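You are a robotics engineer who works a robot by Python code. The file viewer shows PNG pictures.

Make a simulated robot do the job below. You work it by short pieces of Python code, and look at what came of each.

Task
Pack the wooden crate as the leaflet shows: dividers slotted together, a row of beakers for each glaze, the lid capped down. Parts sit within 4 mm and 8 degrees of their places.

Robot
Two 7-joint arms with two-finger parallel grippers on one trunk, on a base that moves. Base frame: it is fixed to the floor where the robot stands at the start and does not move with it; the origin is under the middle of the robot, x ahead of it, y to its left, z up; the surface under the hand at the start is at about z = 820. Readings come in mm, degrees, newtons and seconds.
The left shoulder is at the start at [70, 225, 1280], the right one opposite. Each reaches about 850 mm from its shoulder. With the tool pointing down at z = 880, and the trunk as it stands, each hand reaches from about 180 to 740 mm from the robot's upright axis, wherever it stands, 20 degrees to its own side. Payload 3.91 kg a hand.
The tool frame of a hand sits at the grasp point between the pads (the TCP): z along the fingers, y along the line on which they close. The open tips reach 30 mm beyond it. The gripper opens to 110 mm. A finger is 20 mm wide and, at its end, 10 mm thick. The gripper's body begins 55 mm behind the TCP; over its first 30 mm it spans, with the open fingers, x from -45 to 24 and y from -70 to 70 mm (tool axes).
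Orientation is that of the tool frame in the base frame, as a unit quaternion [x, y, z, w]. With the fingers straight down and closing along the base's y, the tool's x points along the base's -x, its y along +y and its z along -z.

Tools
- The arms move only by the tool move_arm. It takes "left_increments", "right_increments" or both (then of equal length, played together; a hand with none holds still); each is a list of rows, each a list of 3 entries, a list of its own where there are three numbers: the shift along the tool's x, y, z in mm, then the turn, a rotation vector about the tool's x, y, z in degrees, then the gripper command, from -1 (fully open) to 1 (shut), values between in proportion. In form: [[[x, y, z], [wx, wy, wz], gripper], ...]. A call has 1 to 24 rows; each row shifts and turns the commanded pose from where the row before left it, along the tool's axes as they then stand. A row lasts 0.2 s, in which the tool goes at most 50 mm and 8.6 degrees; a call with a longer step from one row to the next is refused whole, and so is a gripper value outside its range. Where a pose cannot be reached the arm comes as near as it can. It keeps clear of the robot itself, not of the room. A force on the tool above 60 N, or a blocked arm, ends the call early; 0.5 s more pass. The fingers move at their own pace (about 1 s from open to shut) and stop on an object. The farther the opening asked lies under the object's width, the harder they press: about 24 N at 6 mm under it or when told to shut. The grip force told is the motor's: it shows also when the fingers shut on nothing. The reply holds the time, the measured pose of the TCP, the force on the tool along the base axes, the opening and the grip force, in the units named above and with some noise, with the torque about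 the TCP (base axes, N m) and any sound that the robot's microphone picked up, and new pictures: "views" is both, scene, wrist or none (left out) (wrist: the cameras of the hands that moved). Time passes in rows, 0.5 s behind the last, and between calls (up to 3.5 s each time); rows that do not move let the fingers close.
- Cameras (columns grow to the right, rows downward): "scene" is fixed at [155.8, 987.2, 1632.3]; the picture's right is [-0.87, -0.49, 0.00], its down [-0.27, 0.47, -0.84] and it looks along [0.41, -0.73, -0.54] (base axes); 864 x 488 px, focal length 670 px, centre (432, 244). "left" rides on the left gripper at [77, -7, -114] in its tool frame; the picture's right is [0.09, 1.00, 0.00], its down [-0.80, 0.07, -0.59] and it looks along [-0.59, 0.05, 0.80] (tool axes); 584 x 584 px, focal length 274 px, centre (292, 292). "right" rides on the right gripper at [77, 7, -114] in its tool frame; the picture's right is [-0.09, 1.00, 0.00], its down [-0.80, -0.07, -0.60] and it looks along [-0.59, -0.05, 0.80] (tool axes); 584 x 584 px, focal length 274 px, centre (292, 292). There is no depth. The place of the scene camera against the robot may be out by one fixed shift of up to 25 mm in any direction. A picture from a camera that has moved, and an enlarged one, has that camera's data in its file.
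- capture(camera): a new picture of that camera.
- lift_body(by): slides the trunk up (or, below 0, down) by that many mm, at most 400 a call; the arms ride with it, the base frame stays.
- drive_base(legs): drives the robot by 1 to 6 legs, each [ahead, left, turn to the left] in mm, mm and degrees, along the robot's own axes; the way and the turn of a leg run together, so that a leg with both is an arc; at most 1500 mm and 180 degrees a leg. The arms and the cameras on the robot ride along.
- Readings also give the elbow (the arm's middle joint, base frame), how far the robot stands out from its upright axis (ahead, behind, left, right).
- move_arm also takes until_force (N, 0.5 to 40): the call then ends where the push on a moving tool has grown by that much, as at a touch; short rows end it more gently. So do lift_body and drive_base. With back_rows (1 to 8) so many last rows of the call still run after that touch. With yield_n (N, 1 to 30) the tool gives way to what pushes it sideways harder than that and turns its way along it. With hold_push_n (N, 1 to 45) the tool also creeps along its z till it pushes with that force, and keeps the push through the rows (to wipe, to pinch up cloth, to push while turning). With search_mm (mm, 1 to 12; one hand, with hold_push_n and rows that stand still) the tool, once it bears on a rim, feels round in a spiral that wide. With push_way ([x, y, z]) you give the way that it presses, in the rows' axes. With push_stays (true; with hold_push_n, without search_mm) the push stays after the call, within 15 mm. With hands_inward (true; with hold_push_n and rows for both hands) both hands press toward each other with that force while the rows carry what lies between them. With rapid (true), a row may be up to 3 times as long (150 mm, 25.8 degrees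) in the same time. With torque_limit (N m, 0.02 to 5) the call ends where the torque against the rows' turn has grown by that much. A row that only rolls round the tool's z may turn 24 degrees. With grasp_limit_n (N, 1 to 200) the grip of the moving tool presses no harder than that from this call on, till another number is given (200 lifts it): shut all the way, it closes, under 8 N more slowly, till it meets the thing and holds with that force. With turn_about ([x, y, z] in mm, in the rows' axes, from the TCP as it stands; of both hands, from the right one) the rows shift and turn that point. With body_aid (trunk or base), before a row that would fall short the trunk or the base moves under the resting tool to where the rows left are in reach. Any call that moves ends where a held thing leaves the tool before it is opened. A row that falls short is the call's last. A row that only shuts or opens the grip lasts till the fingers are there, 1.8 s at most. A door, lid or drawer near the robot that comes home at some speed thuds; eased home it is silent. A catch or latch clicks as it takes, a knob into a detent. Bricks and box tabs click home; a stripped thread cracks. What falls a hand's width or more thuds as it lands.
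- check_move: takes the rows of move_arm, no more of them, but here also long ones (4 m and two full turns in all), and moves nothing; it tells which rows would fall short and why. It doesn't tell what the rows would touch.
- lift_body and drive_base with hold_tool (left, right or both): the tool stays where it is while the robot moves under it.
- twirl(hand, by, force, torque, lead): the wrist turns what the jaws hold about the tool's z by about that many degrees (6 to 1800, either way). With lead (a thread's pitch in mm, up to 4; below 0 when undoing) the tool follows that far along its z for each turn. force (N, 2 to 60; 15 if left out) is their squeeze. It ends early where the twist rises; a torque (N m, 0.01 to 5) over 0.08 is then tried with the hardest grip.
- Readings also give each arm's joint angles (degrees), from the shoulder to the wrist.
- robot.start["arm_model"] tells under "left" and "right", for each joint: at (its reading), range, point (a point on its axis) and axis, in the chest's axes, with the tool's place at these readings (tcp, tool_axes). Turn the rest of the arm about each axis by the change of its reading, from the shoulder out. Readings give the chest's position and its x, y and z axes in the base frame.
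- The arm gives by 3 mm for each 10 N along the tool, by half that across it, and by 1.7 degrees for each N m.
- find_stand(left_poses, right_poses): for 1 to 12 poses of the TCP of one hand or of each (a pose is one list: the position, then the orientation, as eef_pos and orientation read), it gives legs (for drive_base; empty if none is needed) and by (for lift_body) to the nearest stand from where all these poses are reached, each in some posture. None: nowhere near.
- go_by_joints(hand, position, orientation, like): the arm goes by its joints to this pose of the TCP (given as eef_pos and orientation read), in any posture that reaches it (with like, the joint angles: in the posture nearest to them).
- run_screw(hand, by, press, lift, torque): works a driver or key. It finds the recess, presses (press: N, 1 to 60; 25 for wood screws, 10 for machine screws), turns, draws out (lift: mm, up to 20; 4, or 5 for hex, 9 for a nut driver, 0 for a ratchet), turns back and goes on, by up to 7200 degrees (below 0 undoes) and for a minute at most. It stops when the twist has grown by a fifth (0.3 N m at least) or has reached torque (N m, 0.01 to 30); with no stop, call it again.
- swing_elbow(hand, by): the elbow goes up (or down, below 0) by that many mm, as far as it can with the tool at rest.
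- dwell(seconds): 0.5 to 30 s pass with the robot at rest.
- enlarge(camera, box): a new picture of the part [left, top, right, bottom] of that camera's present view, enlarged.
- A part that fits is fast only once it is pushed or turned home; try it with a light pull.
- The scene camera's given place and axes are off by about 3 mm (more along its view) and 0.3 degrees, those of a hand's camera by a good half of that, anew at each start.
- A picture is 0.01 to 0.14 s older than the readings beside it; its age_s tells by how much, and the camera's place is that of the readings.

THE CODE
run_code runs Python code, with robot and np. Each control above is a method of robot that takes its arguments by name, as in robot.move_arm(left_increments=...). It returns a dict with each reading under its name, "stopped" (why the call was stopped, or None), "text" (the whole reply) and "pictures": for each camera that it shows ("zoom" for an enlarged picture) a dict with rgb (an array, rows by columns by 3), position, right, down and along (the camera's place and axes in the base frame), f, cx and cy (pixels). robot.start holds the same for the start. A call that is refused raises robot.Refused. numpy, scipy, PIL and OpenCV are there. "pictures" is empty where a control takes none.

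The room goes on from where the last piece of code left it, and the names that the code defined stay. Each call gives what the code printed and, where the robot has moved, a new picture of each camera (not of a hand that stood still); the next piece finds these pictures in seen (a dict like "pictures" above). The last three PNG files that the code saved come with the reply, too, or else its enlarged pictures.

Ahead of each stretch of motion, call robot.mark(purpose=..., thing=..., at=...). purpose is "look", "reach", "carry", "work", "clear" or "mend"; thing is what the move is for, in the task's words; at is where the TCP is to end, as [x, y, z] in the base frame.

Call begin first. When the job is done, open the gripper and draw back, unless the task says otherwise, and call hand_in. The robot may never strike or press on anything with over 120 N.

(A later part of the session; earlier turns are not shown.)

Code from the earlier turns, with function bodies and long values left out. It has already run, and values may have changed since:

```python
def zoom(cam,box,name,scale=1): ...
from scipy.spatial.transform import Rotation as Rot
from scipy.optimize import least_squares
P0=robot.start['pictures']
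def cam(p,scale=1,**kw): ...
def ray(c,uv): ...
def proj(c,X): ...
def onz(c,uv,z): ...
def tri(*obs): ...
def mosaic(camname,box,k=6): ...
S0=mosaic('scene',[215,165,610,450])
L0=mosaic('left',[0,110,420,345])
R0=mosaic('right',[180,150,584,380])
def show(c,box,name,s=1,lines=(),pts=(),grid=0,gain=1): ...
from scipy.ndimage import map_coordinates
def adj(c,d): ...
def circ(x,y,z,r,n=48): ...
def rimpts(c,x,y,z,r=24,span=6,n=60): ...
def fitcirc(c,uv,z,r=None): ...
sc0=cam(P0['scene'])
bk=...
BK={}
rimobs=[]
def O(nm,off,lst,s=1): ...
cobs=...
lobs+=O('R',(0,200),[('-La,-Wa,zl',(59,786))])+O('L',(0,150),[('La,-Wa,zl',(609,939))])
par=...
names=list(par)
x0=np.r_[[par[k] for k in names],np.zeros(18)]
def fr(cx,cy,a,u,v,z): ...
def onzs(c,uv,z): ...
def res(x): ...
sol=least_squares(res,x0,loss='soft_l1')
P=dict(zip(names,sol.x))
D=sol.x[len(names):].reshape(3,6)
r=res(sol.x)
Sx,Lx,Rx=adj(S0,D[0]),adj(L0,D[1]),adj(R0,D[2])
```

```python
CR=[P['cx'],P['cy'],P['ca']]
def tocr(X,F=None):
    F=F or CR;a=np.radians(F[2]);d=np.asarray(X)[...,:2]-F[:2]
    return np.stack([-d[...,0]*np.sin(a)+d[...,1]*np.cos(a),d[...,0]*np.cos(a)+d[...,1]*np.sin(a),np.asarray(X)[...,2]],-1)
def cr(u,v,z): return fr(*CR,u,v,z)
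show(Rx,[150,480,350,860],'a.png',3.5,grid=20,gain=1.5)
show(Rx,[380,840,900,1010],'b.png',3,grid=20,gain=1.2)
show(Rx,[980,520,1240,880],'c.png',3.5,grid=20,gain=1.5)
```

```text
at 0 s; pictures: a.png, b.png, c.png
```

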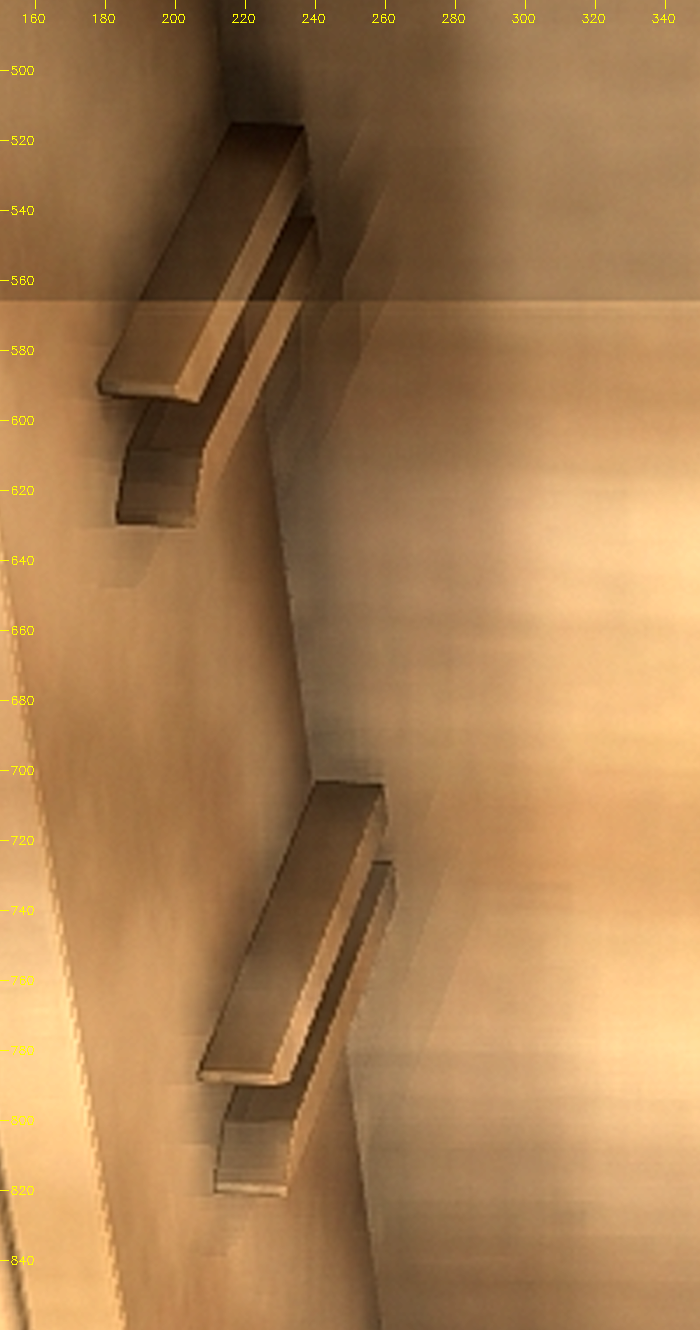

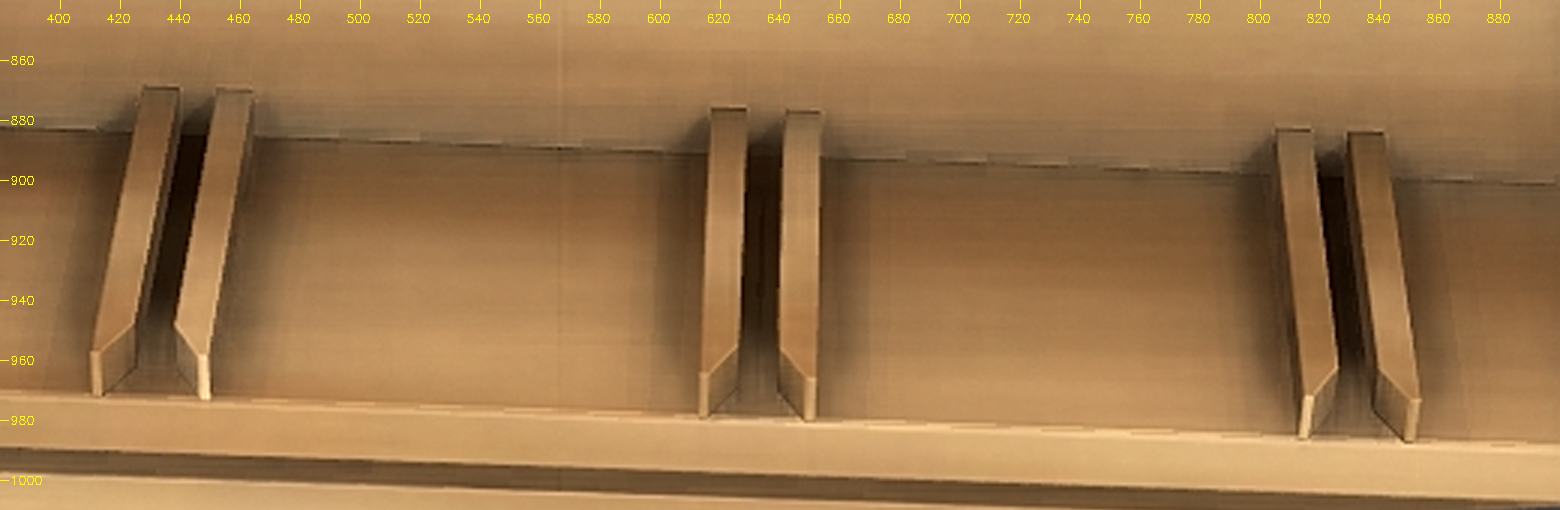

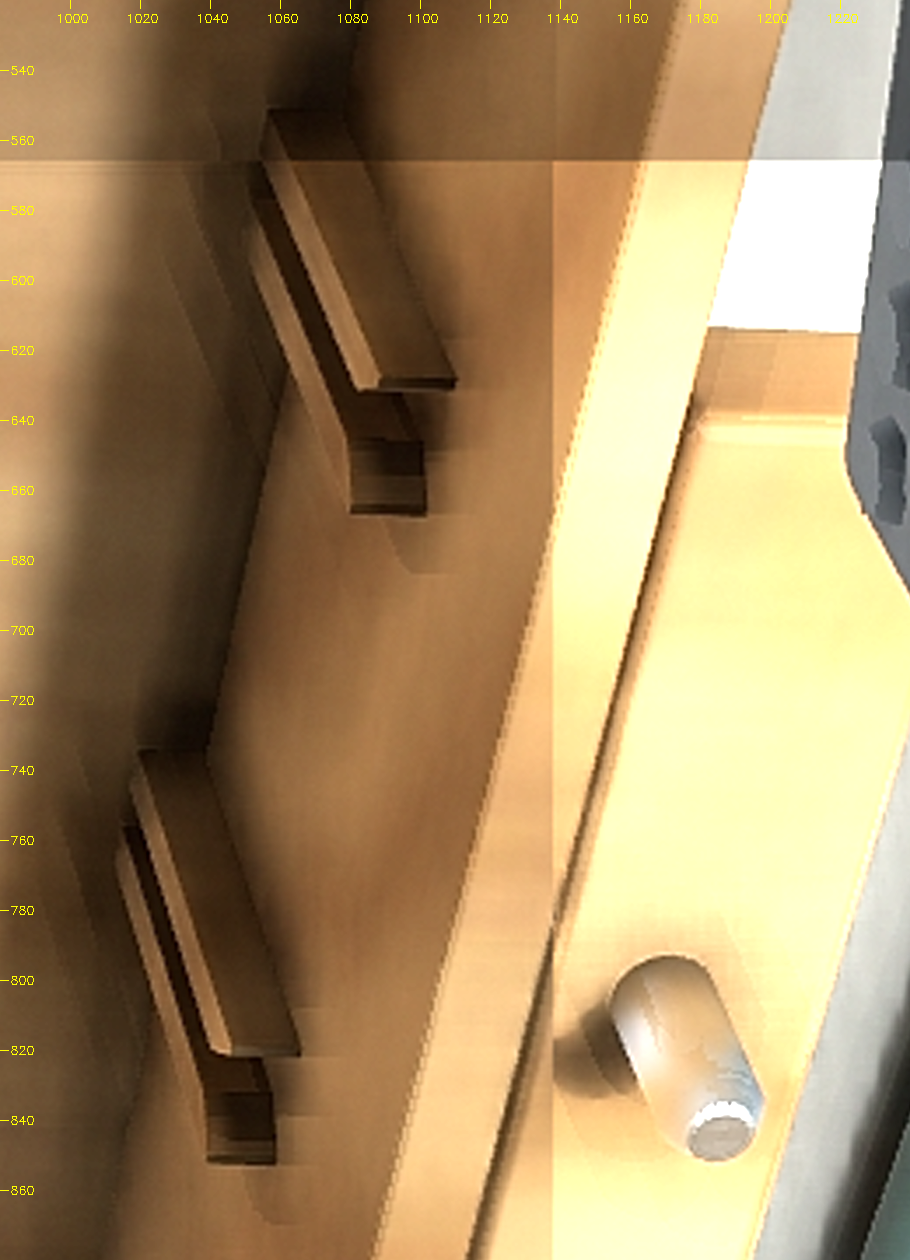

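```python
def onplane(c,uv,X0,n):
    o,d=ray(c,uv);return o+d*((X0-o)@n)/(d@n)
eu=cr(1,0,0)-cr(0,0,0);ev=cr(0,1,0)-cr(0,0,0)
zf=P['zf']
print('far guides base')
for p in [(143,88),(180,88),(218,90),(253,90),(711,107),(746,107),(787,111),(822,111),(1276,129),(1311,129),(1348,132),(1384,132)]:
    print(tocr(onz(Rx,(380+p[0]/3,840+p[1]/3),zf)))
print('far guide tops on plane v=86.5')
for p in [(92,351),(103,351),(134,322),(175,323),(199,355),(210,355),(699,374),(709,374),(739,345),(779,347),(805,377),(816,377)]:
    print(tocr(onplane(Rx,(380+p[0]/3,840+p[1]/3),cr(0,86.5,0),ev)))
print('end guides base')
for p in [(304,125),(316,217),(383,785),(395,862)]: print(tocr(onz(Rx,(150+p[0]/3.5,480+p[1]/3.5),zf)))
for p in [(268,110),(138,750),(124,825)]: print(tocr(onz(Rx,(980+p[0]/3.5,520+p[1]/3.5),zf)))
print('end guide tops')
for p in [(174,388),(177,399),(203,450),(194,521),(272,1072),(294,1121),(286,1190)]: print(tocr(onplane(Rx,(150+p[0]/3.5,480+p[1]/3.5),cr(-117.8,0,0),eu)))
print('pin',tocr(tri((Rx,(980+720/3.5,520+1137/3.5)),(Lx,(425,870)),(Sx,(1632,387)))[0]))
show(Sx,[420,600,1080,1060],'a.png',2.2,grid=20)
show(Sx,[860,500,1400,1000],'b.png',2.5,grid=20)
show(Sx,[1380,800,2000,1420],'c.png',2.2,grid=20)
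```

```text
far guides base
[-69.08  86.75 828.47]
[-64.99  86.55 828.47]
[-60.79  86.64 828.47]
[-56.91  86.45 828.47]
[ -6.13  86.45 828.47]
[ -2.25  86.27 828.47]
[  2.32  86.61 828.47]
[  6.21  86.43 828.47]
[ 56.88  86.59 828.47]
[ 60.77  86.41 828.47]
[ 64.94  86.63 828.47]
[ 68.95  86.45 828.47]
far guide tops on plane v=86.5
[-68.9   86.5  873.93]
[-67.77  86.5  873.87]
[-65.16  86.5  869.04]
[-60.91  86.5  868.96]
[-57.86  86.5  873.96]
[-56.73  86.5  873.9 ]
[ -6.13  86.5  874.14]
[ -5.09  86.5  874.09]
[ -2.09  86.5  869.25]
[  2.09  86.5  869.34]
[  4.87  86.5  874.02]
[  6.01  86.5  873.95]
end guides base
[-118.44  -38.05  828.47]
[-118.35  -29.83  828.47]
[-118.42   25.02  828.47]
[-118.17   33.03  828.47]
[118.35 -37.87 828.47]
[118.33  24.93 828.47]
[118.44  32.94 828.47]
end guide tops
[-117.8   -39.13  876.7 ]
[-117.8   -38.01  876.32]
[-117.8   -31.08  871.4 ]
[-117.8   -27.6   876.27]
[-117.8    23.61  875.68]
[-117.8    31.45  871.38]
[-117.8    34.99  876.3 ]
pin [141.95  -0.24 919.6 ]
at 0 s; pictures: a.png, b.png, c.png
```

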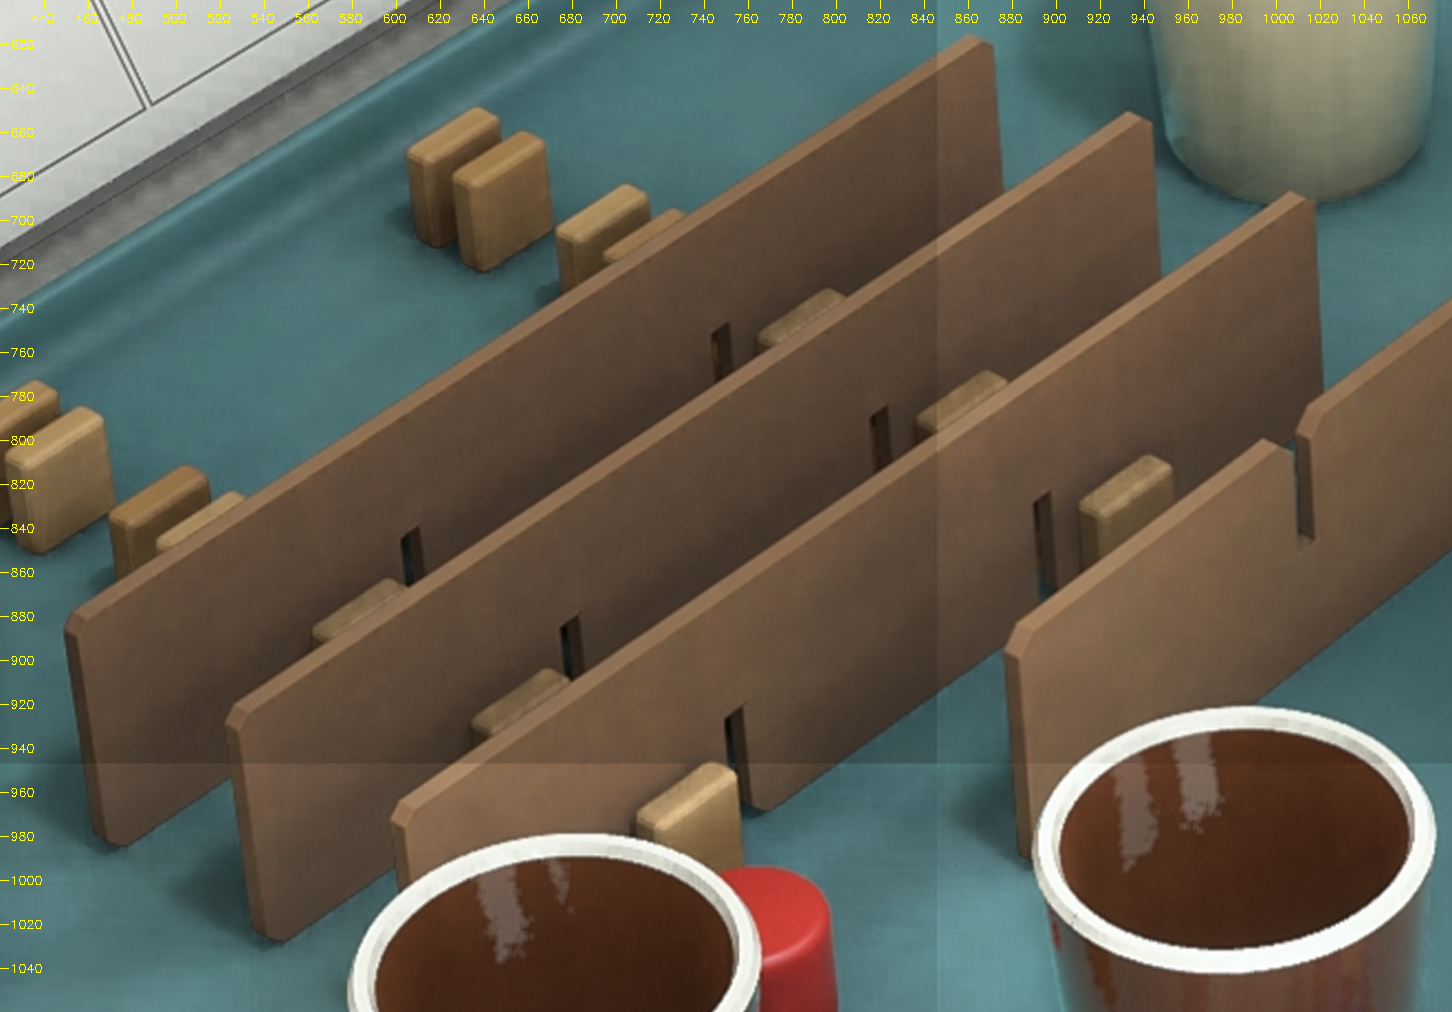

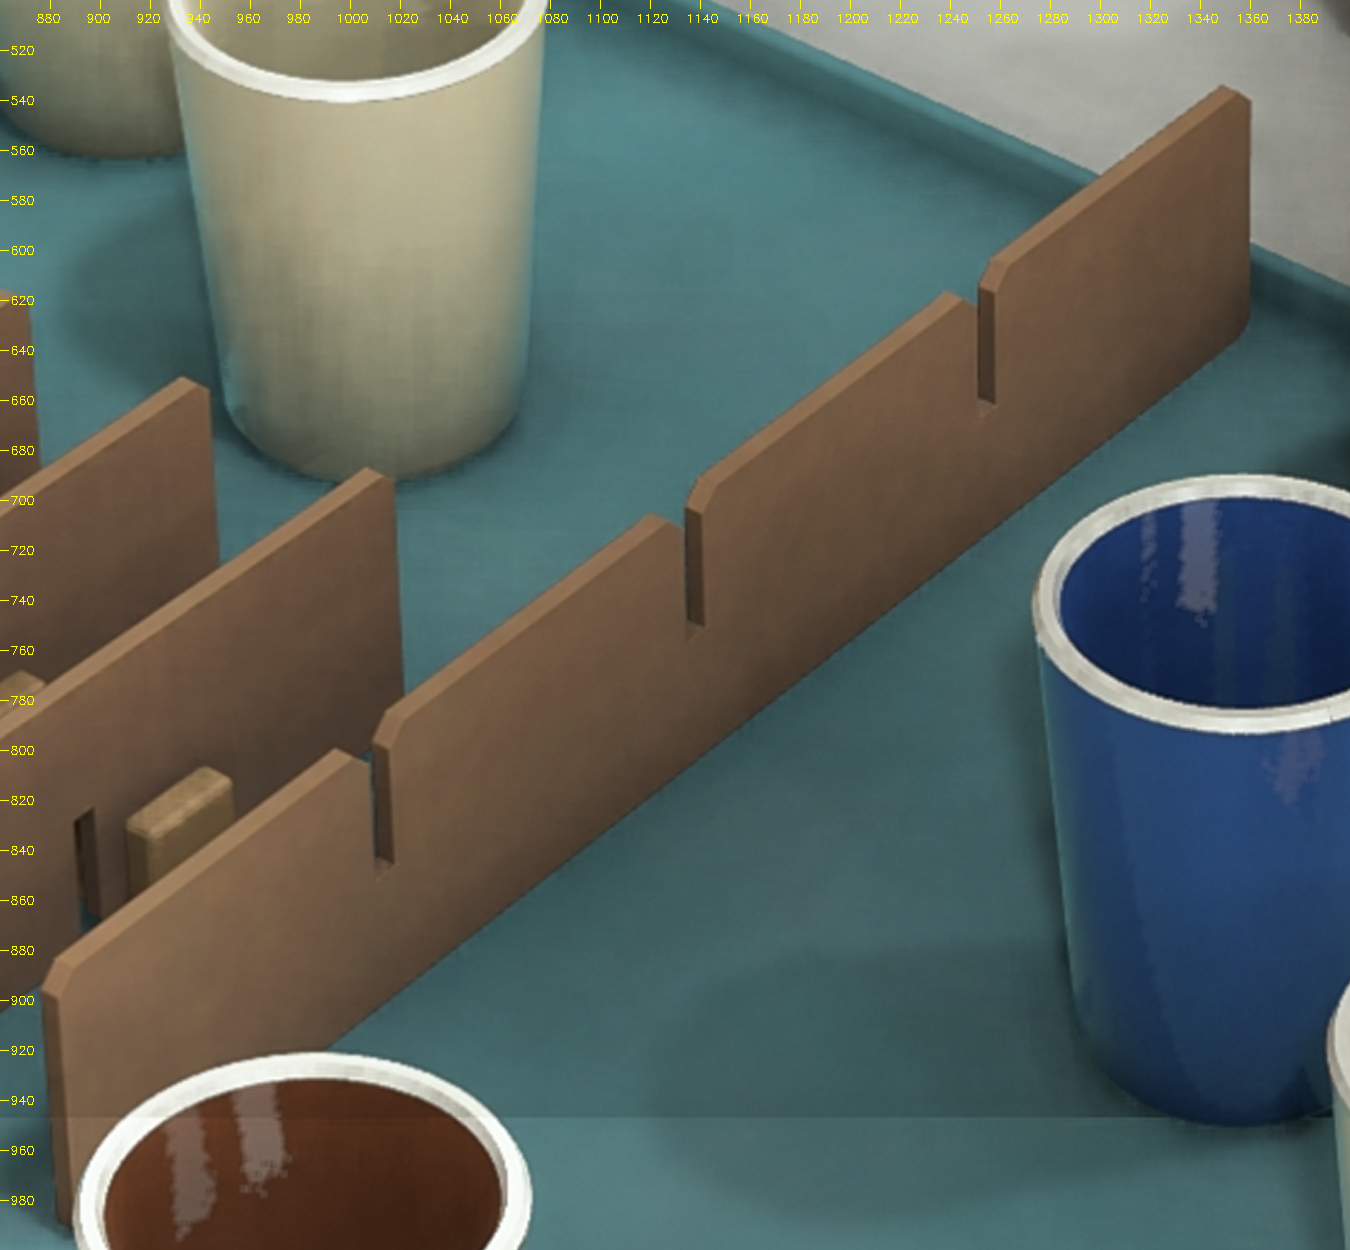

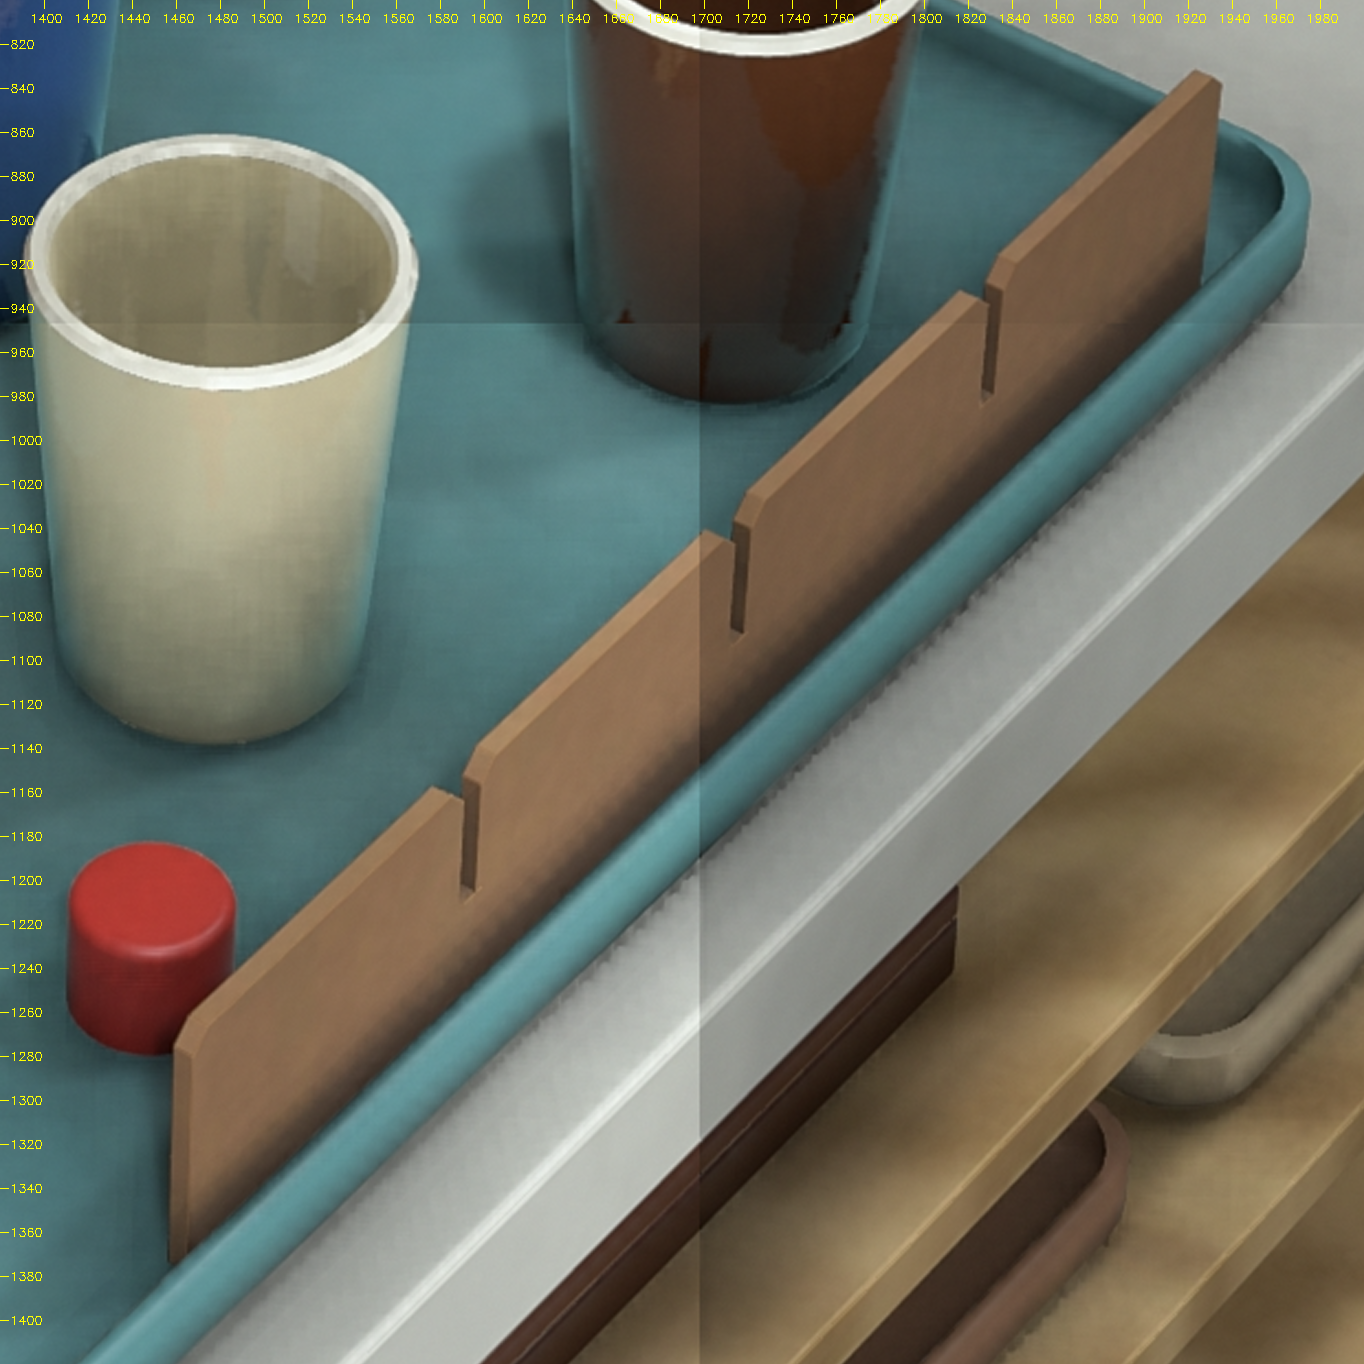

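```python
T='-t'
d1=O('S',(1380,800),[('Ll,-t,z1-c',(191,1051)),('Ll-c,-t,z1',(203,1022)),('Ll,t,z1-c',(174,1046)),('Ll-c,t,z1',(187,1017)),('63-w,-t,zm',(477,889)),('63-w,-t,z1-c2',(481,783)),('63-w-c2,-t,z1',(495,750)),('-w,-t,zm',(744,630)),('-w,-t,z1-c2',(751,526)),('-w-c2,-t,z1',(764,496)),('-63-w,-t,zm',(994,392)),('-63-w,-t,z1-c2',(1002,290)),('-63-w-c2,-t,z1',(1015,259)),('-Ll,-t,z1-c',(1222,83)),('-Ll+c,t,z1',(1197,70)),('63+w+c2,t,z1',(432,787)),('w+c2,t,z1',(705,530)),('-63+w+c2,t,z1',(962,290))],2.2)
d1+=O('L',(800,50),[('Ll-c,t,z1',(1129,387)),('-Ll+c,t,z1',(54,103)),('-63-w-c2,t,z1',(324,173)),('-w-c2,t,z1',(606,249)),('63-w-c2,t,z1',(873,320))])
d1+=O('R',(1200,0),[('-Ll+c,t,z1',(510,109)),('-63-w-c2,t,z1',(743,127)),('-w-c2,t,z1',(1007,148))])
d2=O('S',(860,500),[('Ll,-t,z1-c',(59,994)),('Ll-c,-t,z1',(74,962)),('Ll,t,z1-c',(42,988)),('Ll-c,t,z1',(57,957)),('63-w,-t,zm',(394,863)),('63-w,-t,z1-c2',(390,748)),('63-w-c2,-t,z1',(402,715)),('-w,-t,zm',(705,626)),('-w,-t,z1-c2',(703,513)),('-w-c2,-t,z1',(715,483)),('-63-w,-t,zm',(995,403)),('-63-w,-t,z1-c2',(995,292)),('-63-w-c2,-t,z1',(1009,262)),('-Ll,-t,z1-c',(1251,100)),('-Ll+c,t,z1',(1222,85)),('63+w+c2,t,z1',(335,748)),('w+c2,t,z1',(651,513)),('-63+w+c2,t,z1',(947,291)),('-Ll+c,-t,z0',(1237,339))],2.5)
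d2+=O('L',(800,50),[('Ll-c,t,z1',(834,1122)),('Ll-c,-t,z0',(840,1038)),('63-w,-t,zm',(652,1048)),('63+w,-t,zm',(665,1050)),('-w,-t,zm',(455,1010)),('w,-t,zm',(469,1012))])
d2+=O('R',(1200,0),[('Ll-c,t,z1',(853,964)),('-Ll+c,t,z1',(102,935)),('-Ll+c,-t,z0',(66,850))])
s1=O('S',(420,600),[('Ls,-t,z1-c',(409,826)),('Ls,t,z1-c',(391,819)),('Ls-c,t,z1',(400,799)),('-Ls+c,t,z1',(1289,191)),('-Ls,-t,z1-c',(1315,203)),('31.5-w,-t,zm',(743,703)),('31.5+w,-t,zm',(724,716)),('-31.5-w,-t,zm',(1050,490)),('-31.5+w,-t,zm',(1033,502))],2.2)
s1+=O('L',(800,50),[('-Ls+c,t,z1',(503,1154)),('31.5-w,-t,zm',(868,1175)),('31.5+w,-t,zm',(879,1177)),('-31.5-w,-t,zm',(686,1140)),('-31.5+w,-t,zm',(698,1142))])
s1+=O('R',(1200,0),[('Ls-c,t,z1',(1017,1067))])
s2=O('S',(420,600),[('Ls,-t,z1-c',(243,729)),('Ls,t,z1-c',(225,721)),('Ls-c,t,z1',(234,704)),('-Ls+c,t,z1',(1128,111)),('-Ls,-t,z1-c',(1153,123)),('31.5-w,-t,zm',(579,612)),('31.5+w,-t,zm',(560,625)),('-31.5-w,-t,zm',(887,404)),('-31.5+w,-t,zm',(869,416)),('Ls-c,-t,z0',(279,943))],2.2)
s2+=O('R',(1200,0),[('Ls-c,t,z1',(955,1137))])
s3=O('S',(420,600),[('Ls,-t,z1-c',(82,634)),('Ls,t,z1-c',(65,627)),('Ls-c,t,z1',(73,609)),('-Ls+c,t,z1',(968,35)),('-Ls,-t,z1-c',(993,46)),('31.5-w,-t,zm',(419,526)),('31.5+w,-t,zm',(401,538)),('-31.5-w,-t,zm',(729,322)),('-31.5+w,-t,zm',(711,333)),('Ls-c,-t,z0',(123,848))],2.2)
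s3+=O('R',(1200,0),[('Ls-c,t,z1',(899,1202))])
DV={'d1':d1,'d2':d2,'s1':s1,'s2':s2,'s3':s3}
dp=dict(Ll=123.5,Ls=92,t=1.5,w=2.1,c=3,c2=3,z0=823.5,z1=863.5,zm=843.5)
for k,v in dict(d1=(490,140),d2=(710,110),s1=(770,200),s2=(795,200),s3=(820,200)).items(): dp[k+'x'],dp[k+'y']=v;dp[k+'a']=-8
dn=list(dp);CX={'S':Sx,'L':Lx,'R':Rx}
def dres(x):
    Q=dict(zip(dn,x));r=[]
    for k,ob in DV.items():
        for nm,e,uv in ob: r+=list(proj(CX[nm],fr(Q[k+'x'],Q[k+'y'],Q[k+'a'],*eval(e,{},Q)))-uv)
    return np.array(r)
s=least_squares(dres,[dp[k] for k in dn],loss='soft_l1');Q=dict(zip(dn,s.x))
print({k:round(float(v),2) for k,v in Q.items()})
r=dres(s.x).reshape(-1,2);allo=[(k,)+o[:2] for k,ob in DV.items() for o in ob]
print(r.std());print([(o,q) for o,q in zip(allo,r) if np.abs(q).max()>1.8])
def divlines(x,y,a,L,z0,z1,t=1.5):
    return [[fr(x,y,a,u,v,z) for u,z in[(-L,z0),(L,z0),(L,z1),(-L,z1),(-L,z0)]] for v in(-t,t)]
ls=sum([divlines(Q[k+'x'],Q[k+'y'],Q[k+'a'],Q['Ll'] if k[0]=='d' else Q['Ls'],Q['z0'],Q['z1'],Q['t']) for k in DV],[])
for k in BK: ls+=[circ(P[k+'x'],P[k+'y'],892.5,26),circ(P[k+'x'],P[k+'y'],Q['z0'],20)]
show(Sx,[200,300,2000,1650],'a.png',0.85,lines=ls)
show(Lx,[750,50,2450,1350],'b.png',0.85,lines=ls)
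print('caps',tri((Sx,(1380+152/2.2,800+897/2.2)),(Lx,(800+945,50+447))),tri((Rx,(1200+926,937)),(Lx,(800+969,50+1114))))
```

```text
{'Ll': 123.21, 'Ls': 92.01, 't': 1.39, 'w': 1.92, 'c': 2.2, 'c2': 2.95, 'z0': 824.91, 'z1': 866.79, 'zm': 846.19, 'd1x': 492.24, 'd1y': 149.75, 'd1a': -9.03, 'd2x': 726.45, 'd2y': 90.07, 'd2a': -7.79, 's1x': 779.75, 's1y': 193.25, 's1a': -9.36, 's2x': 812.53, 's2y': 187.73, 's2a': -9.45, 's3x': 845.06, 's3y': 182.44, 's3a': -9.38}
1.8193346943717648
[(('d1', 'S', 'Ll-c,-t,z1'), array([0.58, 2.41])), (('d1', 'S', 'Ll,t,z1-c'), array([ 0.6 , -2.52])), (('d1', 'S', '63-w-c2,-t,z1'), array([-0.51,  1.83])), (('d1', 'L', 'Ll-c,t,z1'), array([-3.79,  1.37])), (('d1', 'L', '-Ll+c,t,z1'), array([4.11, 2.38])), (('d1', 'L', '-63-w-c2,t,z1'), array([-13.88,  -0.79])), (('d1', 'L', '-w-c2,t,z1'), array([-10.66,  -1.15])), (('d1', 'L', '63-w-c2,t,z1'), array([-6.13, -0.14])), (('d1', 'R', '-Ll+c,t,z1'), array([ 6.26, -0.3 ])), (('d1', 'R', '-w-c2,t,z1'), array([ 2.67, -0.77])), (('d2', 'S', 'Ll-c,-t,z1'), array([-1.39,  2.48])), (('d2', 'S', 'Ll,t,z1-c'), array([ 0.28, -2.09])), (('d2', 'S', '63-w,-t,zm'), array([ 0.32, -1.86])), (('d2', 'S', '-w,-t,zm'), array([-0.07, -1.89])), (('d2', 'L', 'Ll-c,t,z1'), array([-1.97,  1.1 ])), (('d2', 'L', '63-w,-t,zm'), array([ 2.81, -3.55])), (('d2', 'L', '63+w,-t,zm'), array([ 1.69, -3.43])), (('d2', 'L', '-w,-t,zm'), array([ 2.17, -0.79])), (('d2', 'R', '-Ll+c,t,z1'), array([-1.86,  1.09])), (('d2', 'R', '-Ll+c,-t,z0'), array([-2.23, -0.4 ])), (('s2', 'S', 'Ls,-t,z1-c'), array([-1.89,  0.75]))]
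caps (array([537.78, 228.16, 841.7 ]), [0.3, 0.3]) (array([758.08, 255.25, 840.41]), [0.1, 0.1])
at 0 s; pictures: a.png, b.png
```

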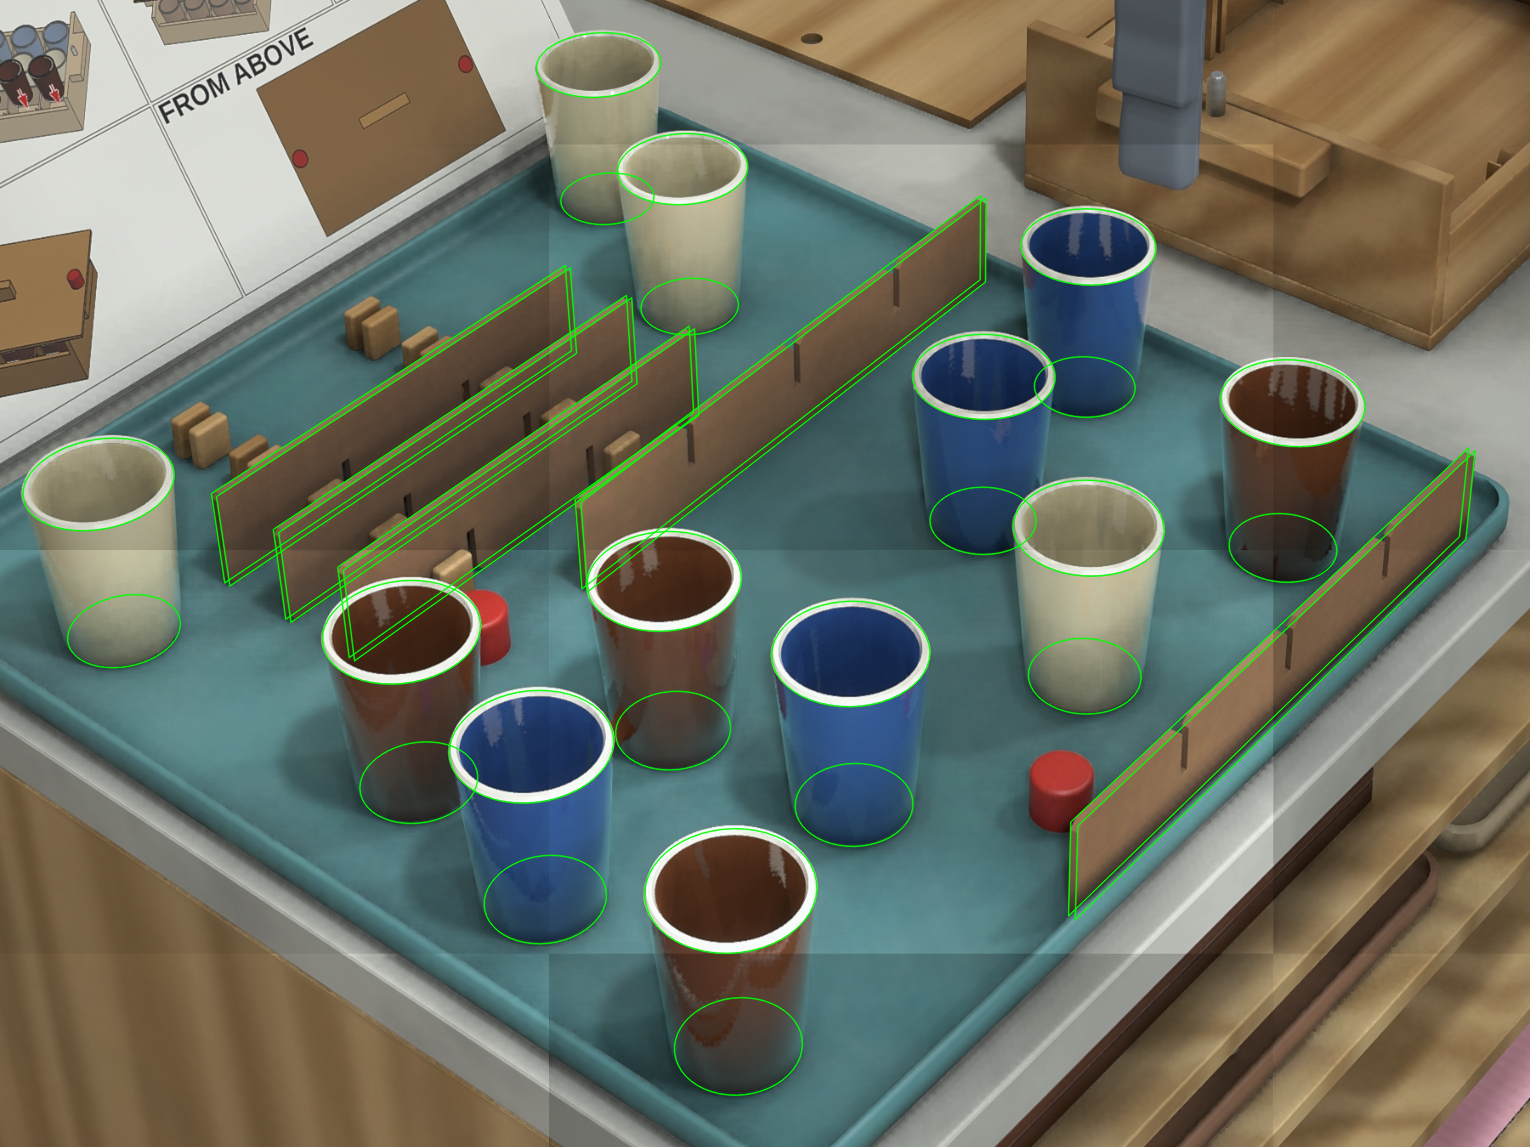

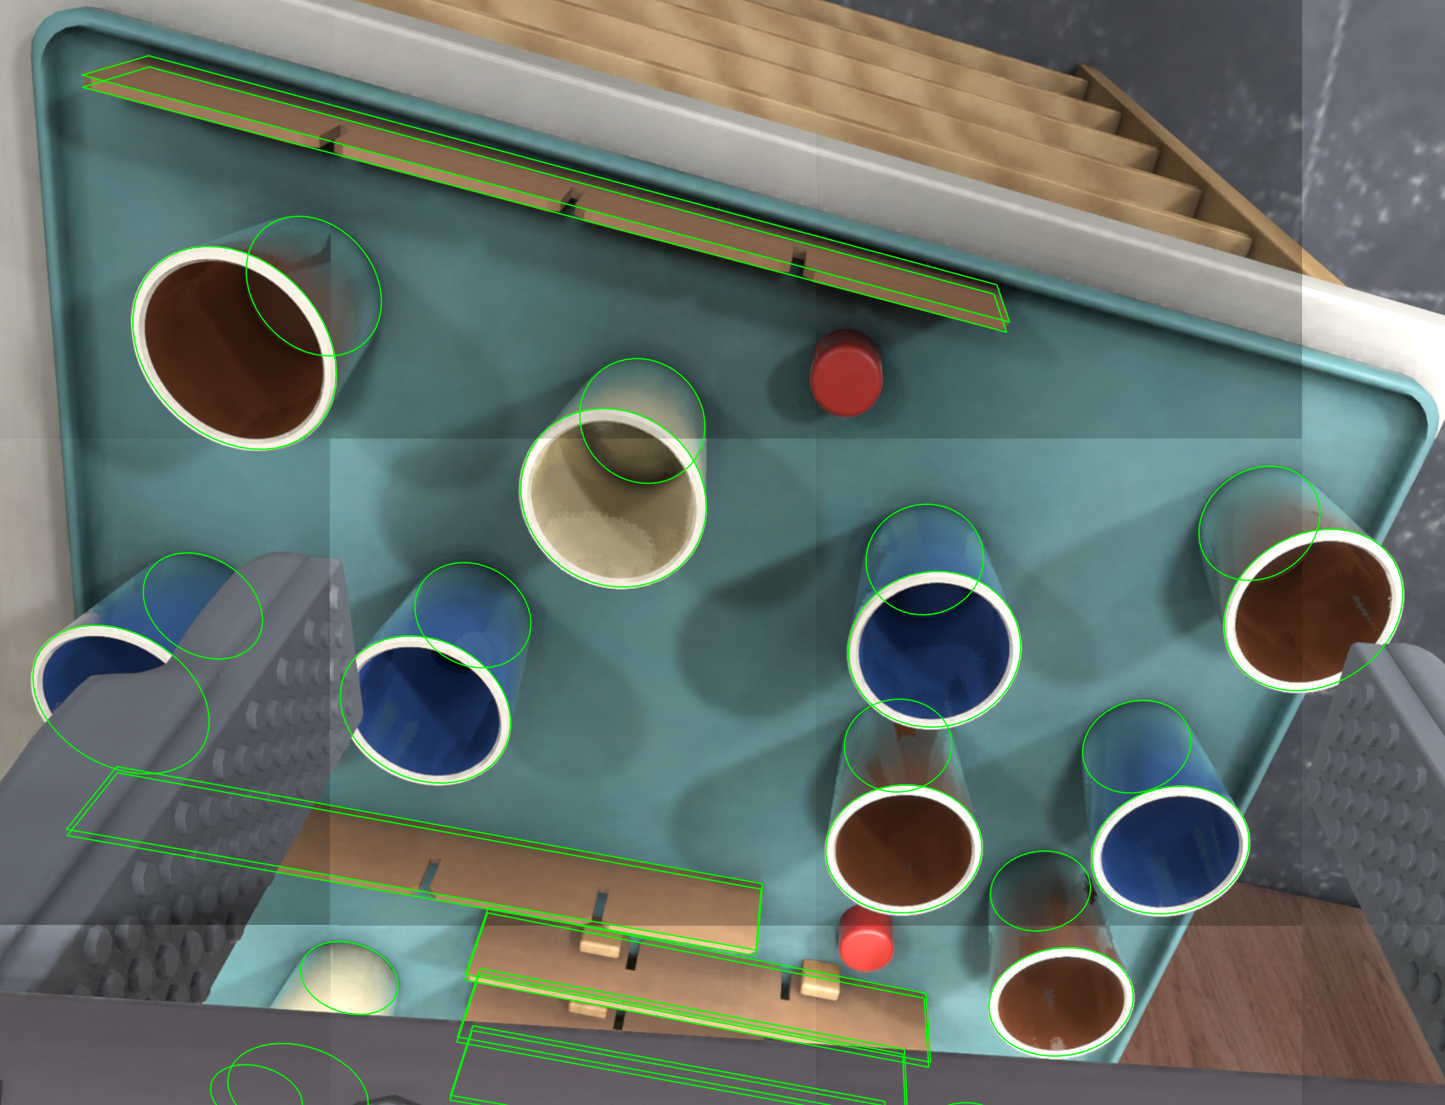

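```python
pr=zoom('right',[230,0,470,160],'a.png',1.6)
pl=zoom('left',[130,0,330,150],'b.png',1.6)
rc=adj(cam(P0['right']),D[2]);lc=adj(cam(P0['left']),D[1]);sc=adj(cam(P0['scene']),D[0])
print('edge',onz(rc,(100,109),820.5),onz(rc,(583,151),820.5),onz(lc,(0,68),820.5),onz(lc,(414,182),820.5),onz(sc,(409,463),820.5),onz(sc,(653,222),820.5),onz(sc,(150,290),820.5),onz(sc,(424,146),820.5))
def qyaw(yaw,tilt=0):
    # tool down; yaw 0 = start orientation (tool x -> -x). tilt>0 leans fingers toward tool -x
    return Rot.from_euler('z',yaw,degrees=True)*Rot.from_quat([0,1,0,0])*Rot.from_euler('y',-tilt,degrees=True)
def pose(p,R): return [float(v) for v in p]+[float(v) for v in R.as_quat()]
print(robot.find_stand(left_poses=[pose([845,182,880],qyaw(81))])['text'])
print(robot.find_stand(right_poses=[pose([853.6,-306,860],qyaw(82))])['text'])
print(robot.find_stand(right_poses=[pose([853.6,-306,860],qyaw(-98))])['text'])
print(robot.find_stand(left_poses=[pose([845,182,880],qyaw(-99)),pose([880,-8,908],qyaw(-9)),pose([876,312,908],qyaw(-9)),pose(cr(-95,63,912),qyaw(-9))])['text'])
```

```text
2.43 times; it has an f, cx and cy of its own {'f': 667.5, 'cx': 150.9, 'cy': 710.5}
2.92 times; it has an f, cx and cy of its own {'f': 801.0, 'cx': 473.0, 'cy': 852.6}
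edge [ 367.43 -457.53  820.5 ] [477.72 219.81 820.5 ] [ 420.22 -156.01  820.5 ] [509.73 421.84 820.5 ] [514.42 427.49 820.5 ] [ 367.39 -455.61  820.5 ] [1199.35  312.93  820.5 ] [1057.09 -566.43  820.5 ]
legs: [[150.0, 0.0, 0.0], [0.0, 0.0, -30.0]]
by: -100.0
legs: [[150.0, -75.0, 0.0], [0.0, 0.0, 30.0]]
by: -200.0
legs: [[150.0, -75.0, 0.0], [0.0, 0.0, 30.0]]
by: -200.0
legs: [[150.0, 75.0, 0.0], [0.0, 0.0, -60.0]]
by: -200.0
at 0 s; pictures: scene, a.png, b.png
```

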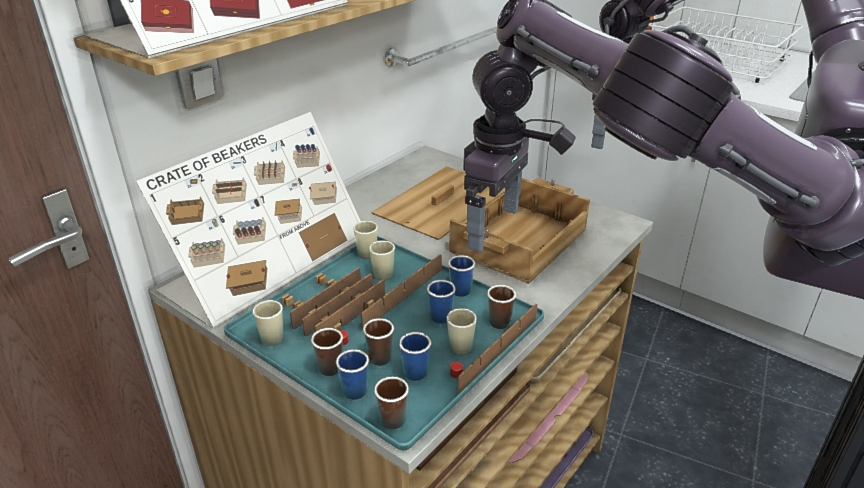

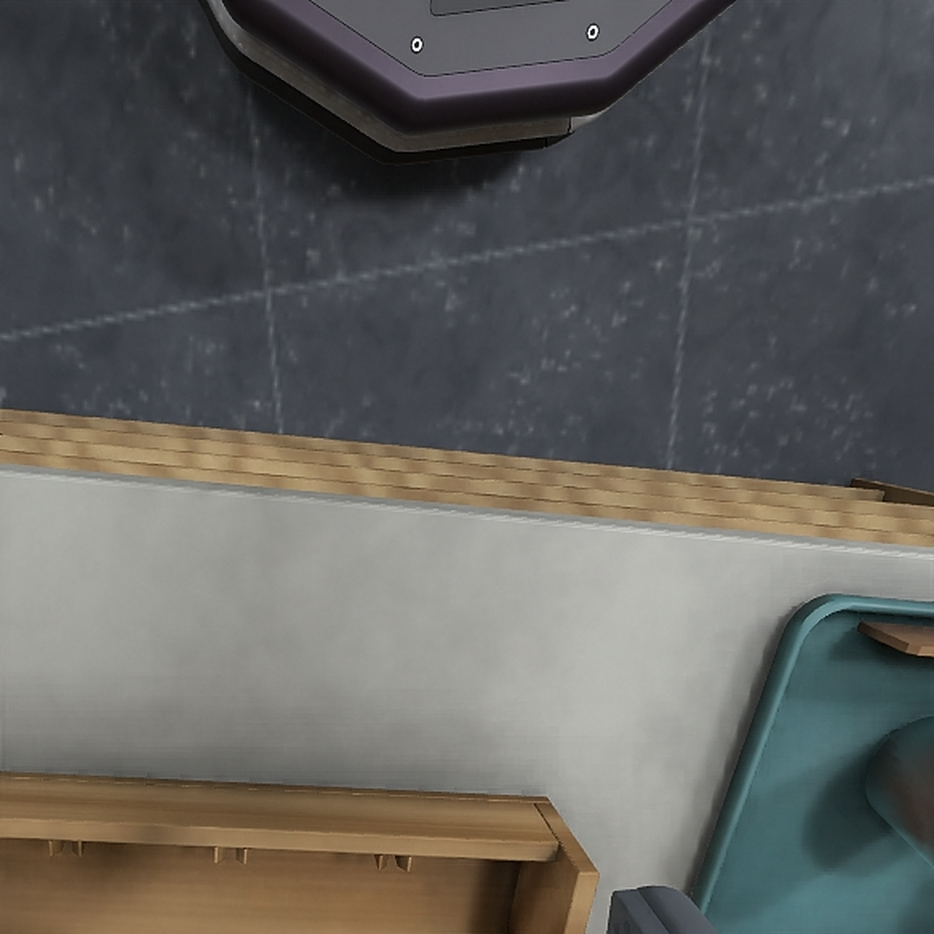

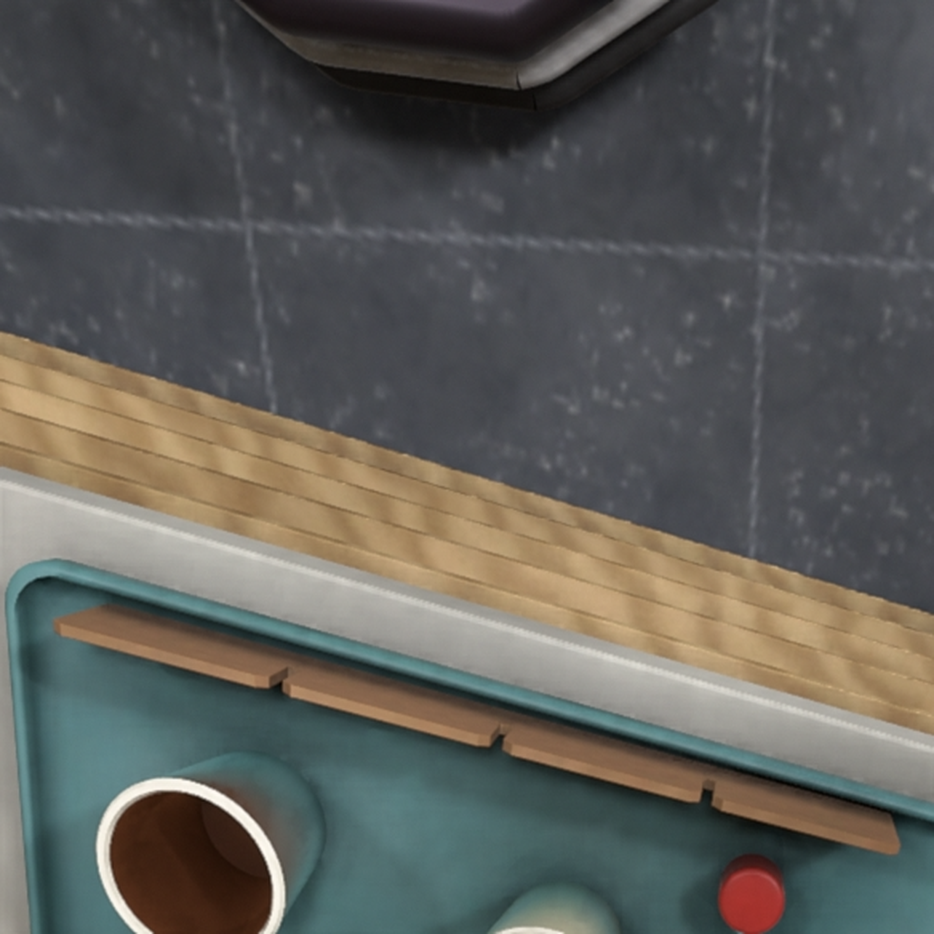

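```python
CT=[0,0,-9.25]
def toct(X): q=tocr(X,CT);return np.array([q[1],q[0],q[2]])
exc=fr(0,0,-9.25,0,1,0)
a=onplane(sc,(76,37),exc*1133,exc);print('shelf back',toct(a),'front',toct(onz(sc,(155,62),a[2])),toct(onz(sc,(370,0),a[2])))
print('leaflet',toct(onz(sc,(212,326),820.5)),toct(onplane(sc,(138,181),exc*1125,exc)),toct(onplane(sc,(311,112),exc*1125,exc)))
print('side cab',[toct(onz(sc,p,0)) for p in[(640,297),(840,378)]],[toct(onz(rc,p,0)) for p in [(75,252),(0,90),(135,265)]])
print('rail',toct(onplane(sc,(392,57),exc*1133,exc)))
ra=adj(cam(pr,1.6),D[2]);la=adj(cam(pl,1.6),D[1])
print('base',tri((ra,(548,147)),(la,(538,110))),onz(ra,(390,165),40),onz(ra,(548,147),40),onz(ra,(232,65),40))
print('cab',toct(onz(ra,(400,449),0)),toct(onz(ra,(400,449),80)))
AM=robot.start['arm_model']
def fk(h,q,full=False):
    m=AM[h];R=np.eye(3);t=np.zeros(3);pts=[];axs=[]
    for i in range(7):
        p=R@np.array(m['point'][i])+t;a=R@np.array(m['axis'][i]);a/=np.linalg.norm(a)
        pts.append(p);axs.append(a)
        Ri=Rot.from_rotvec(a*np.radians(q[i]-m['at'][i])).as_matrix()
        R=Ri@R;t=Ri@(t-p)+p
    X=R@np.array(m['tcp'])+t;Rt=R@np.array(m['tool_axes']).T
    return (X,Rt,np.array(pts),np.array(axs)) if full else (X,Rt)
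def rows_between(p0,R0,p1,R1,g,n=1):
    rows=[];rv=(R0.inv()*R1).as_rotvec()/n;R=R0
    for i in range(n):
        rows.append([[float(v) for v in R.inv().apply((np.array(p1)-p0)/n)],[float(v) for v in np.degrees(rv)],g]);R=R*Rot.from_rotvec(rv)
    return rows
def emu(stand,p,R):
    # stand: x',y' in counter frame, heading (base), trunk change -> pose as seen from the start stand
    b=fr(0,0,-9.25,stand[1],stand[0],stand[3]);Rz=Rot.from_euler('z',-stand[2],degrees=True)
    return Rz.apply(np.array(p,float)-b),Rz*R
def checkseq(h,stand,seq):
    p0=np.array(robot.start[h+'_eef_pos']);R0=Rot.from_quat(robot.start[h+'_orientation']);rows=[]
    for p,R in seq:
        p1,R1=emu(stand,p,R);rows+=rows_between(p0,R0,p1,R1,-1);p0,R0=p1,R1
    return robot.check_move(**{h+'_increments':rows})
r=checkseq('left',(140,-60,-30,-100),[([492,150,980],qyaw(81)),([492,150,880],qyaw(81)),([492,150,980],qyaw(81)),(cr(0,-31.5,980),qyaw(82)),(cr(0,-31.5,880),qyaw(82))])
print(r)
```

```text
shelf back [1133.    503.81 1334.38] front [ 915.45  498.06 1334.38] [ 928.37   23.7  1334.38]
leaflet [938.15 492.88 820.5 ] [1125.    470.3  1060.47] [1125.     32.45 1059.77]
side cab [array([  679.8 , -1193.87,     0.  ]), array([  -50.52, -1187.04,     0.  ])] [array([ 1154.22, -1205.86,     0.  ]), array([  477.83, -1217.69,     0.  ]), array([1210.76, -916.61,    0.  ])]
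rail [1133.   -261.85 1113.92]
base (array([259.21,  60.42,  96.8 ]), [0.6, 0.6]) [254.24 -60.45  40.  ] [254.49  72.86  40.  ] [ 181.88 -189.12   40.  ]
cab [464.37  28.     0.  ] [460.03  17.68  80.  ]
{'stopped': None, 'text': 'left hand would fall short: row 1, 2, 3, 4, 5 (row 1: joint 5, 7 at its end (1 is at the shoulder); short by 251.0 mm and 84.0 degrees; another posture of the arm reaches the last pose; with body_aid the robot looks for a place from which the rows are in reach)', 'left hand would fall short': 'row 1, 2, 3, 4, 5 (row 1: joint 5, 7 at its end (1 is at the shoulder); short by 251.0 mm and 84.0 degrees; another posture of the arm reaches the last pose; with body_aid the robot looks for a place from which the rows are in reach)', 'pictures': {}}
at 0 s; pictures: scene
```

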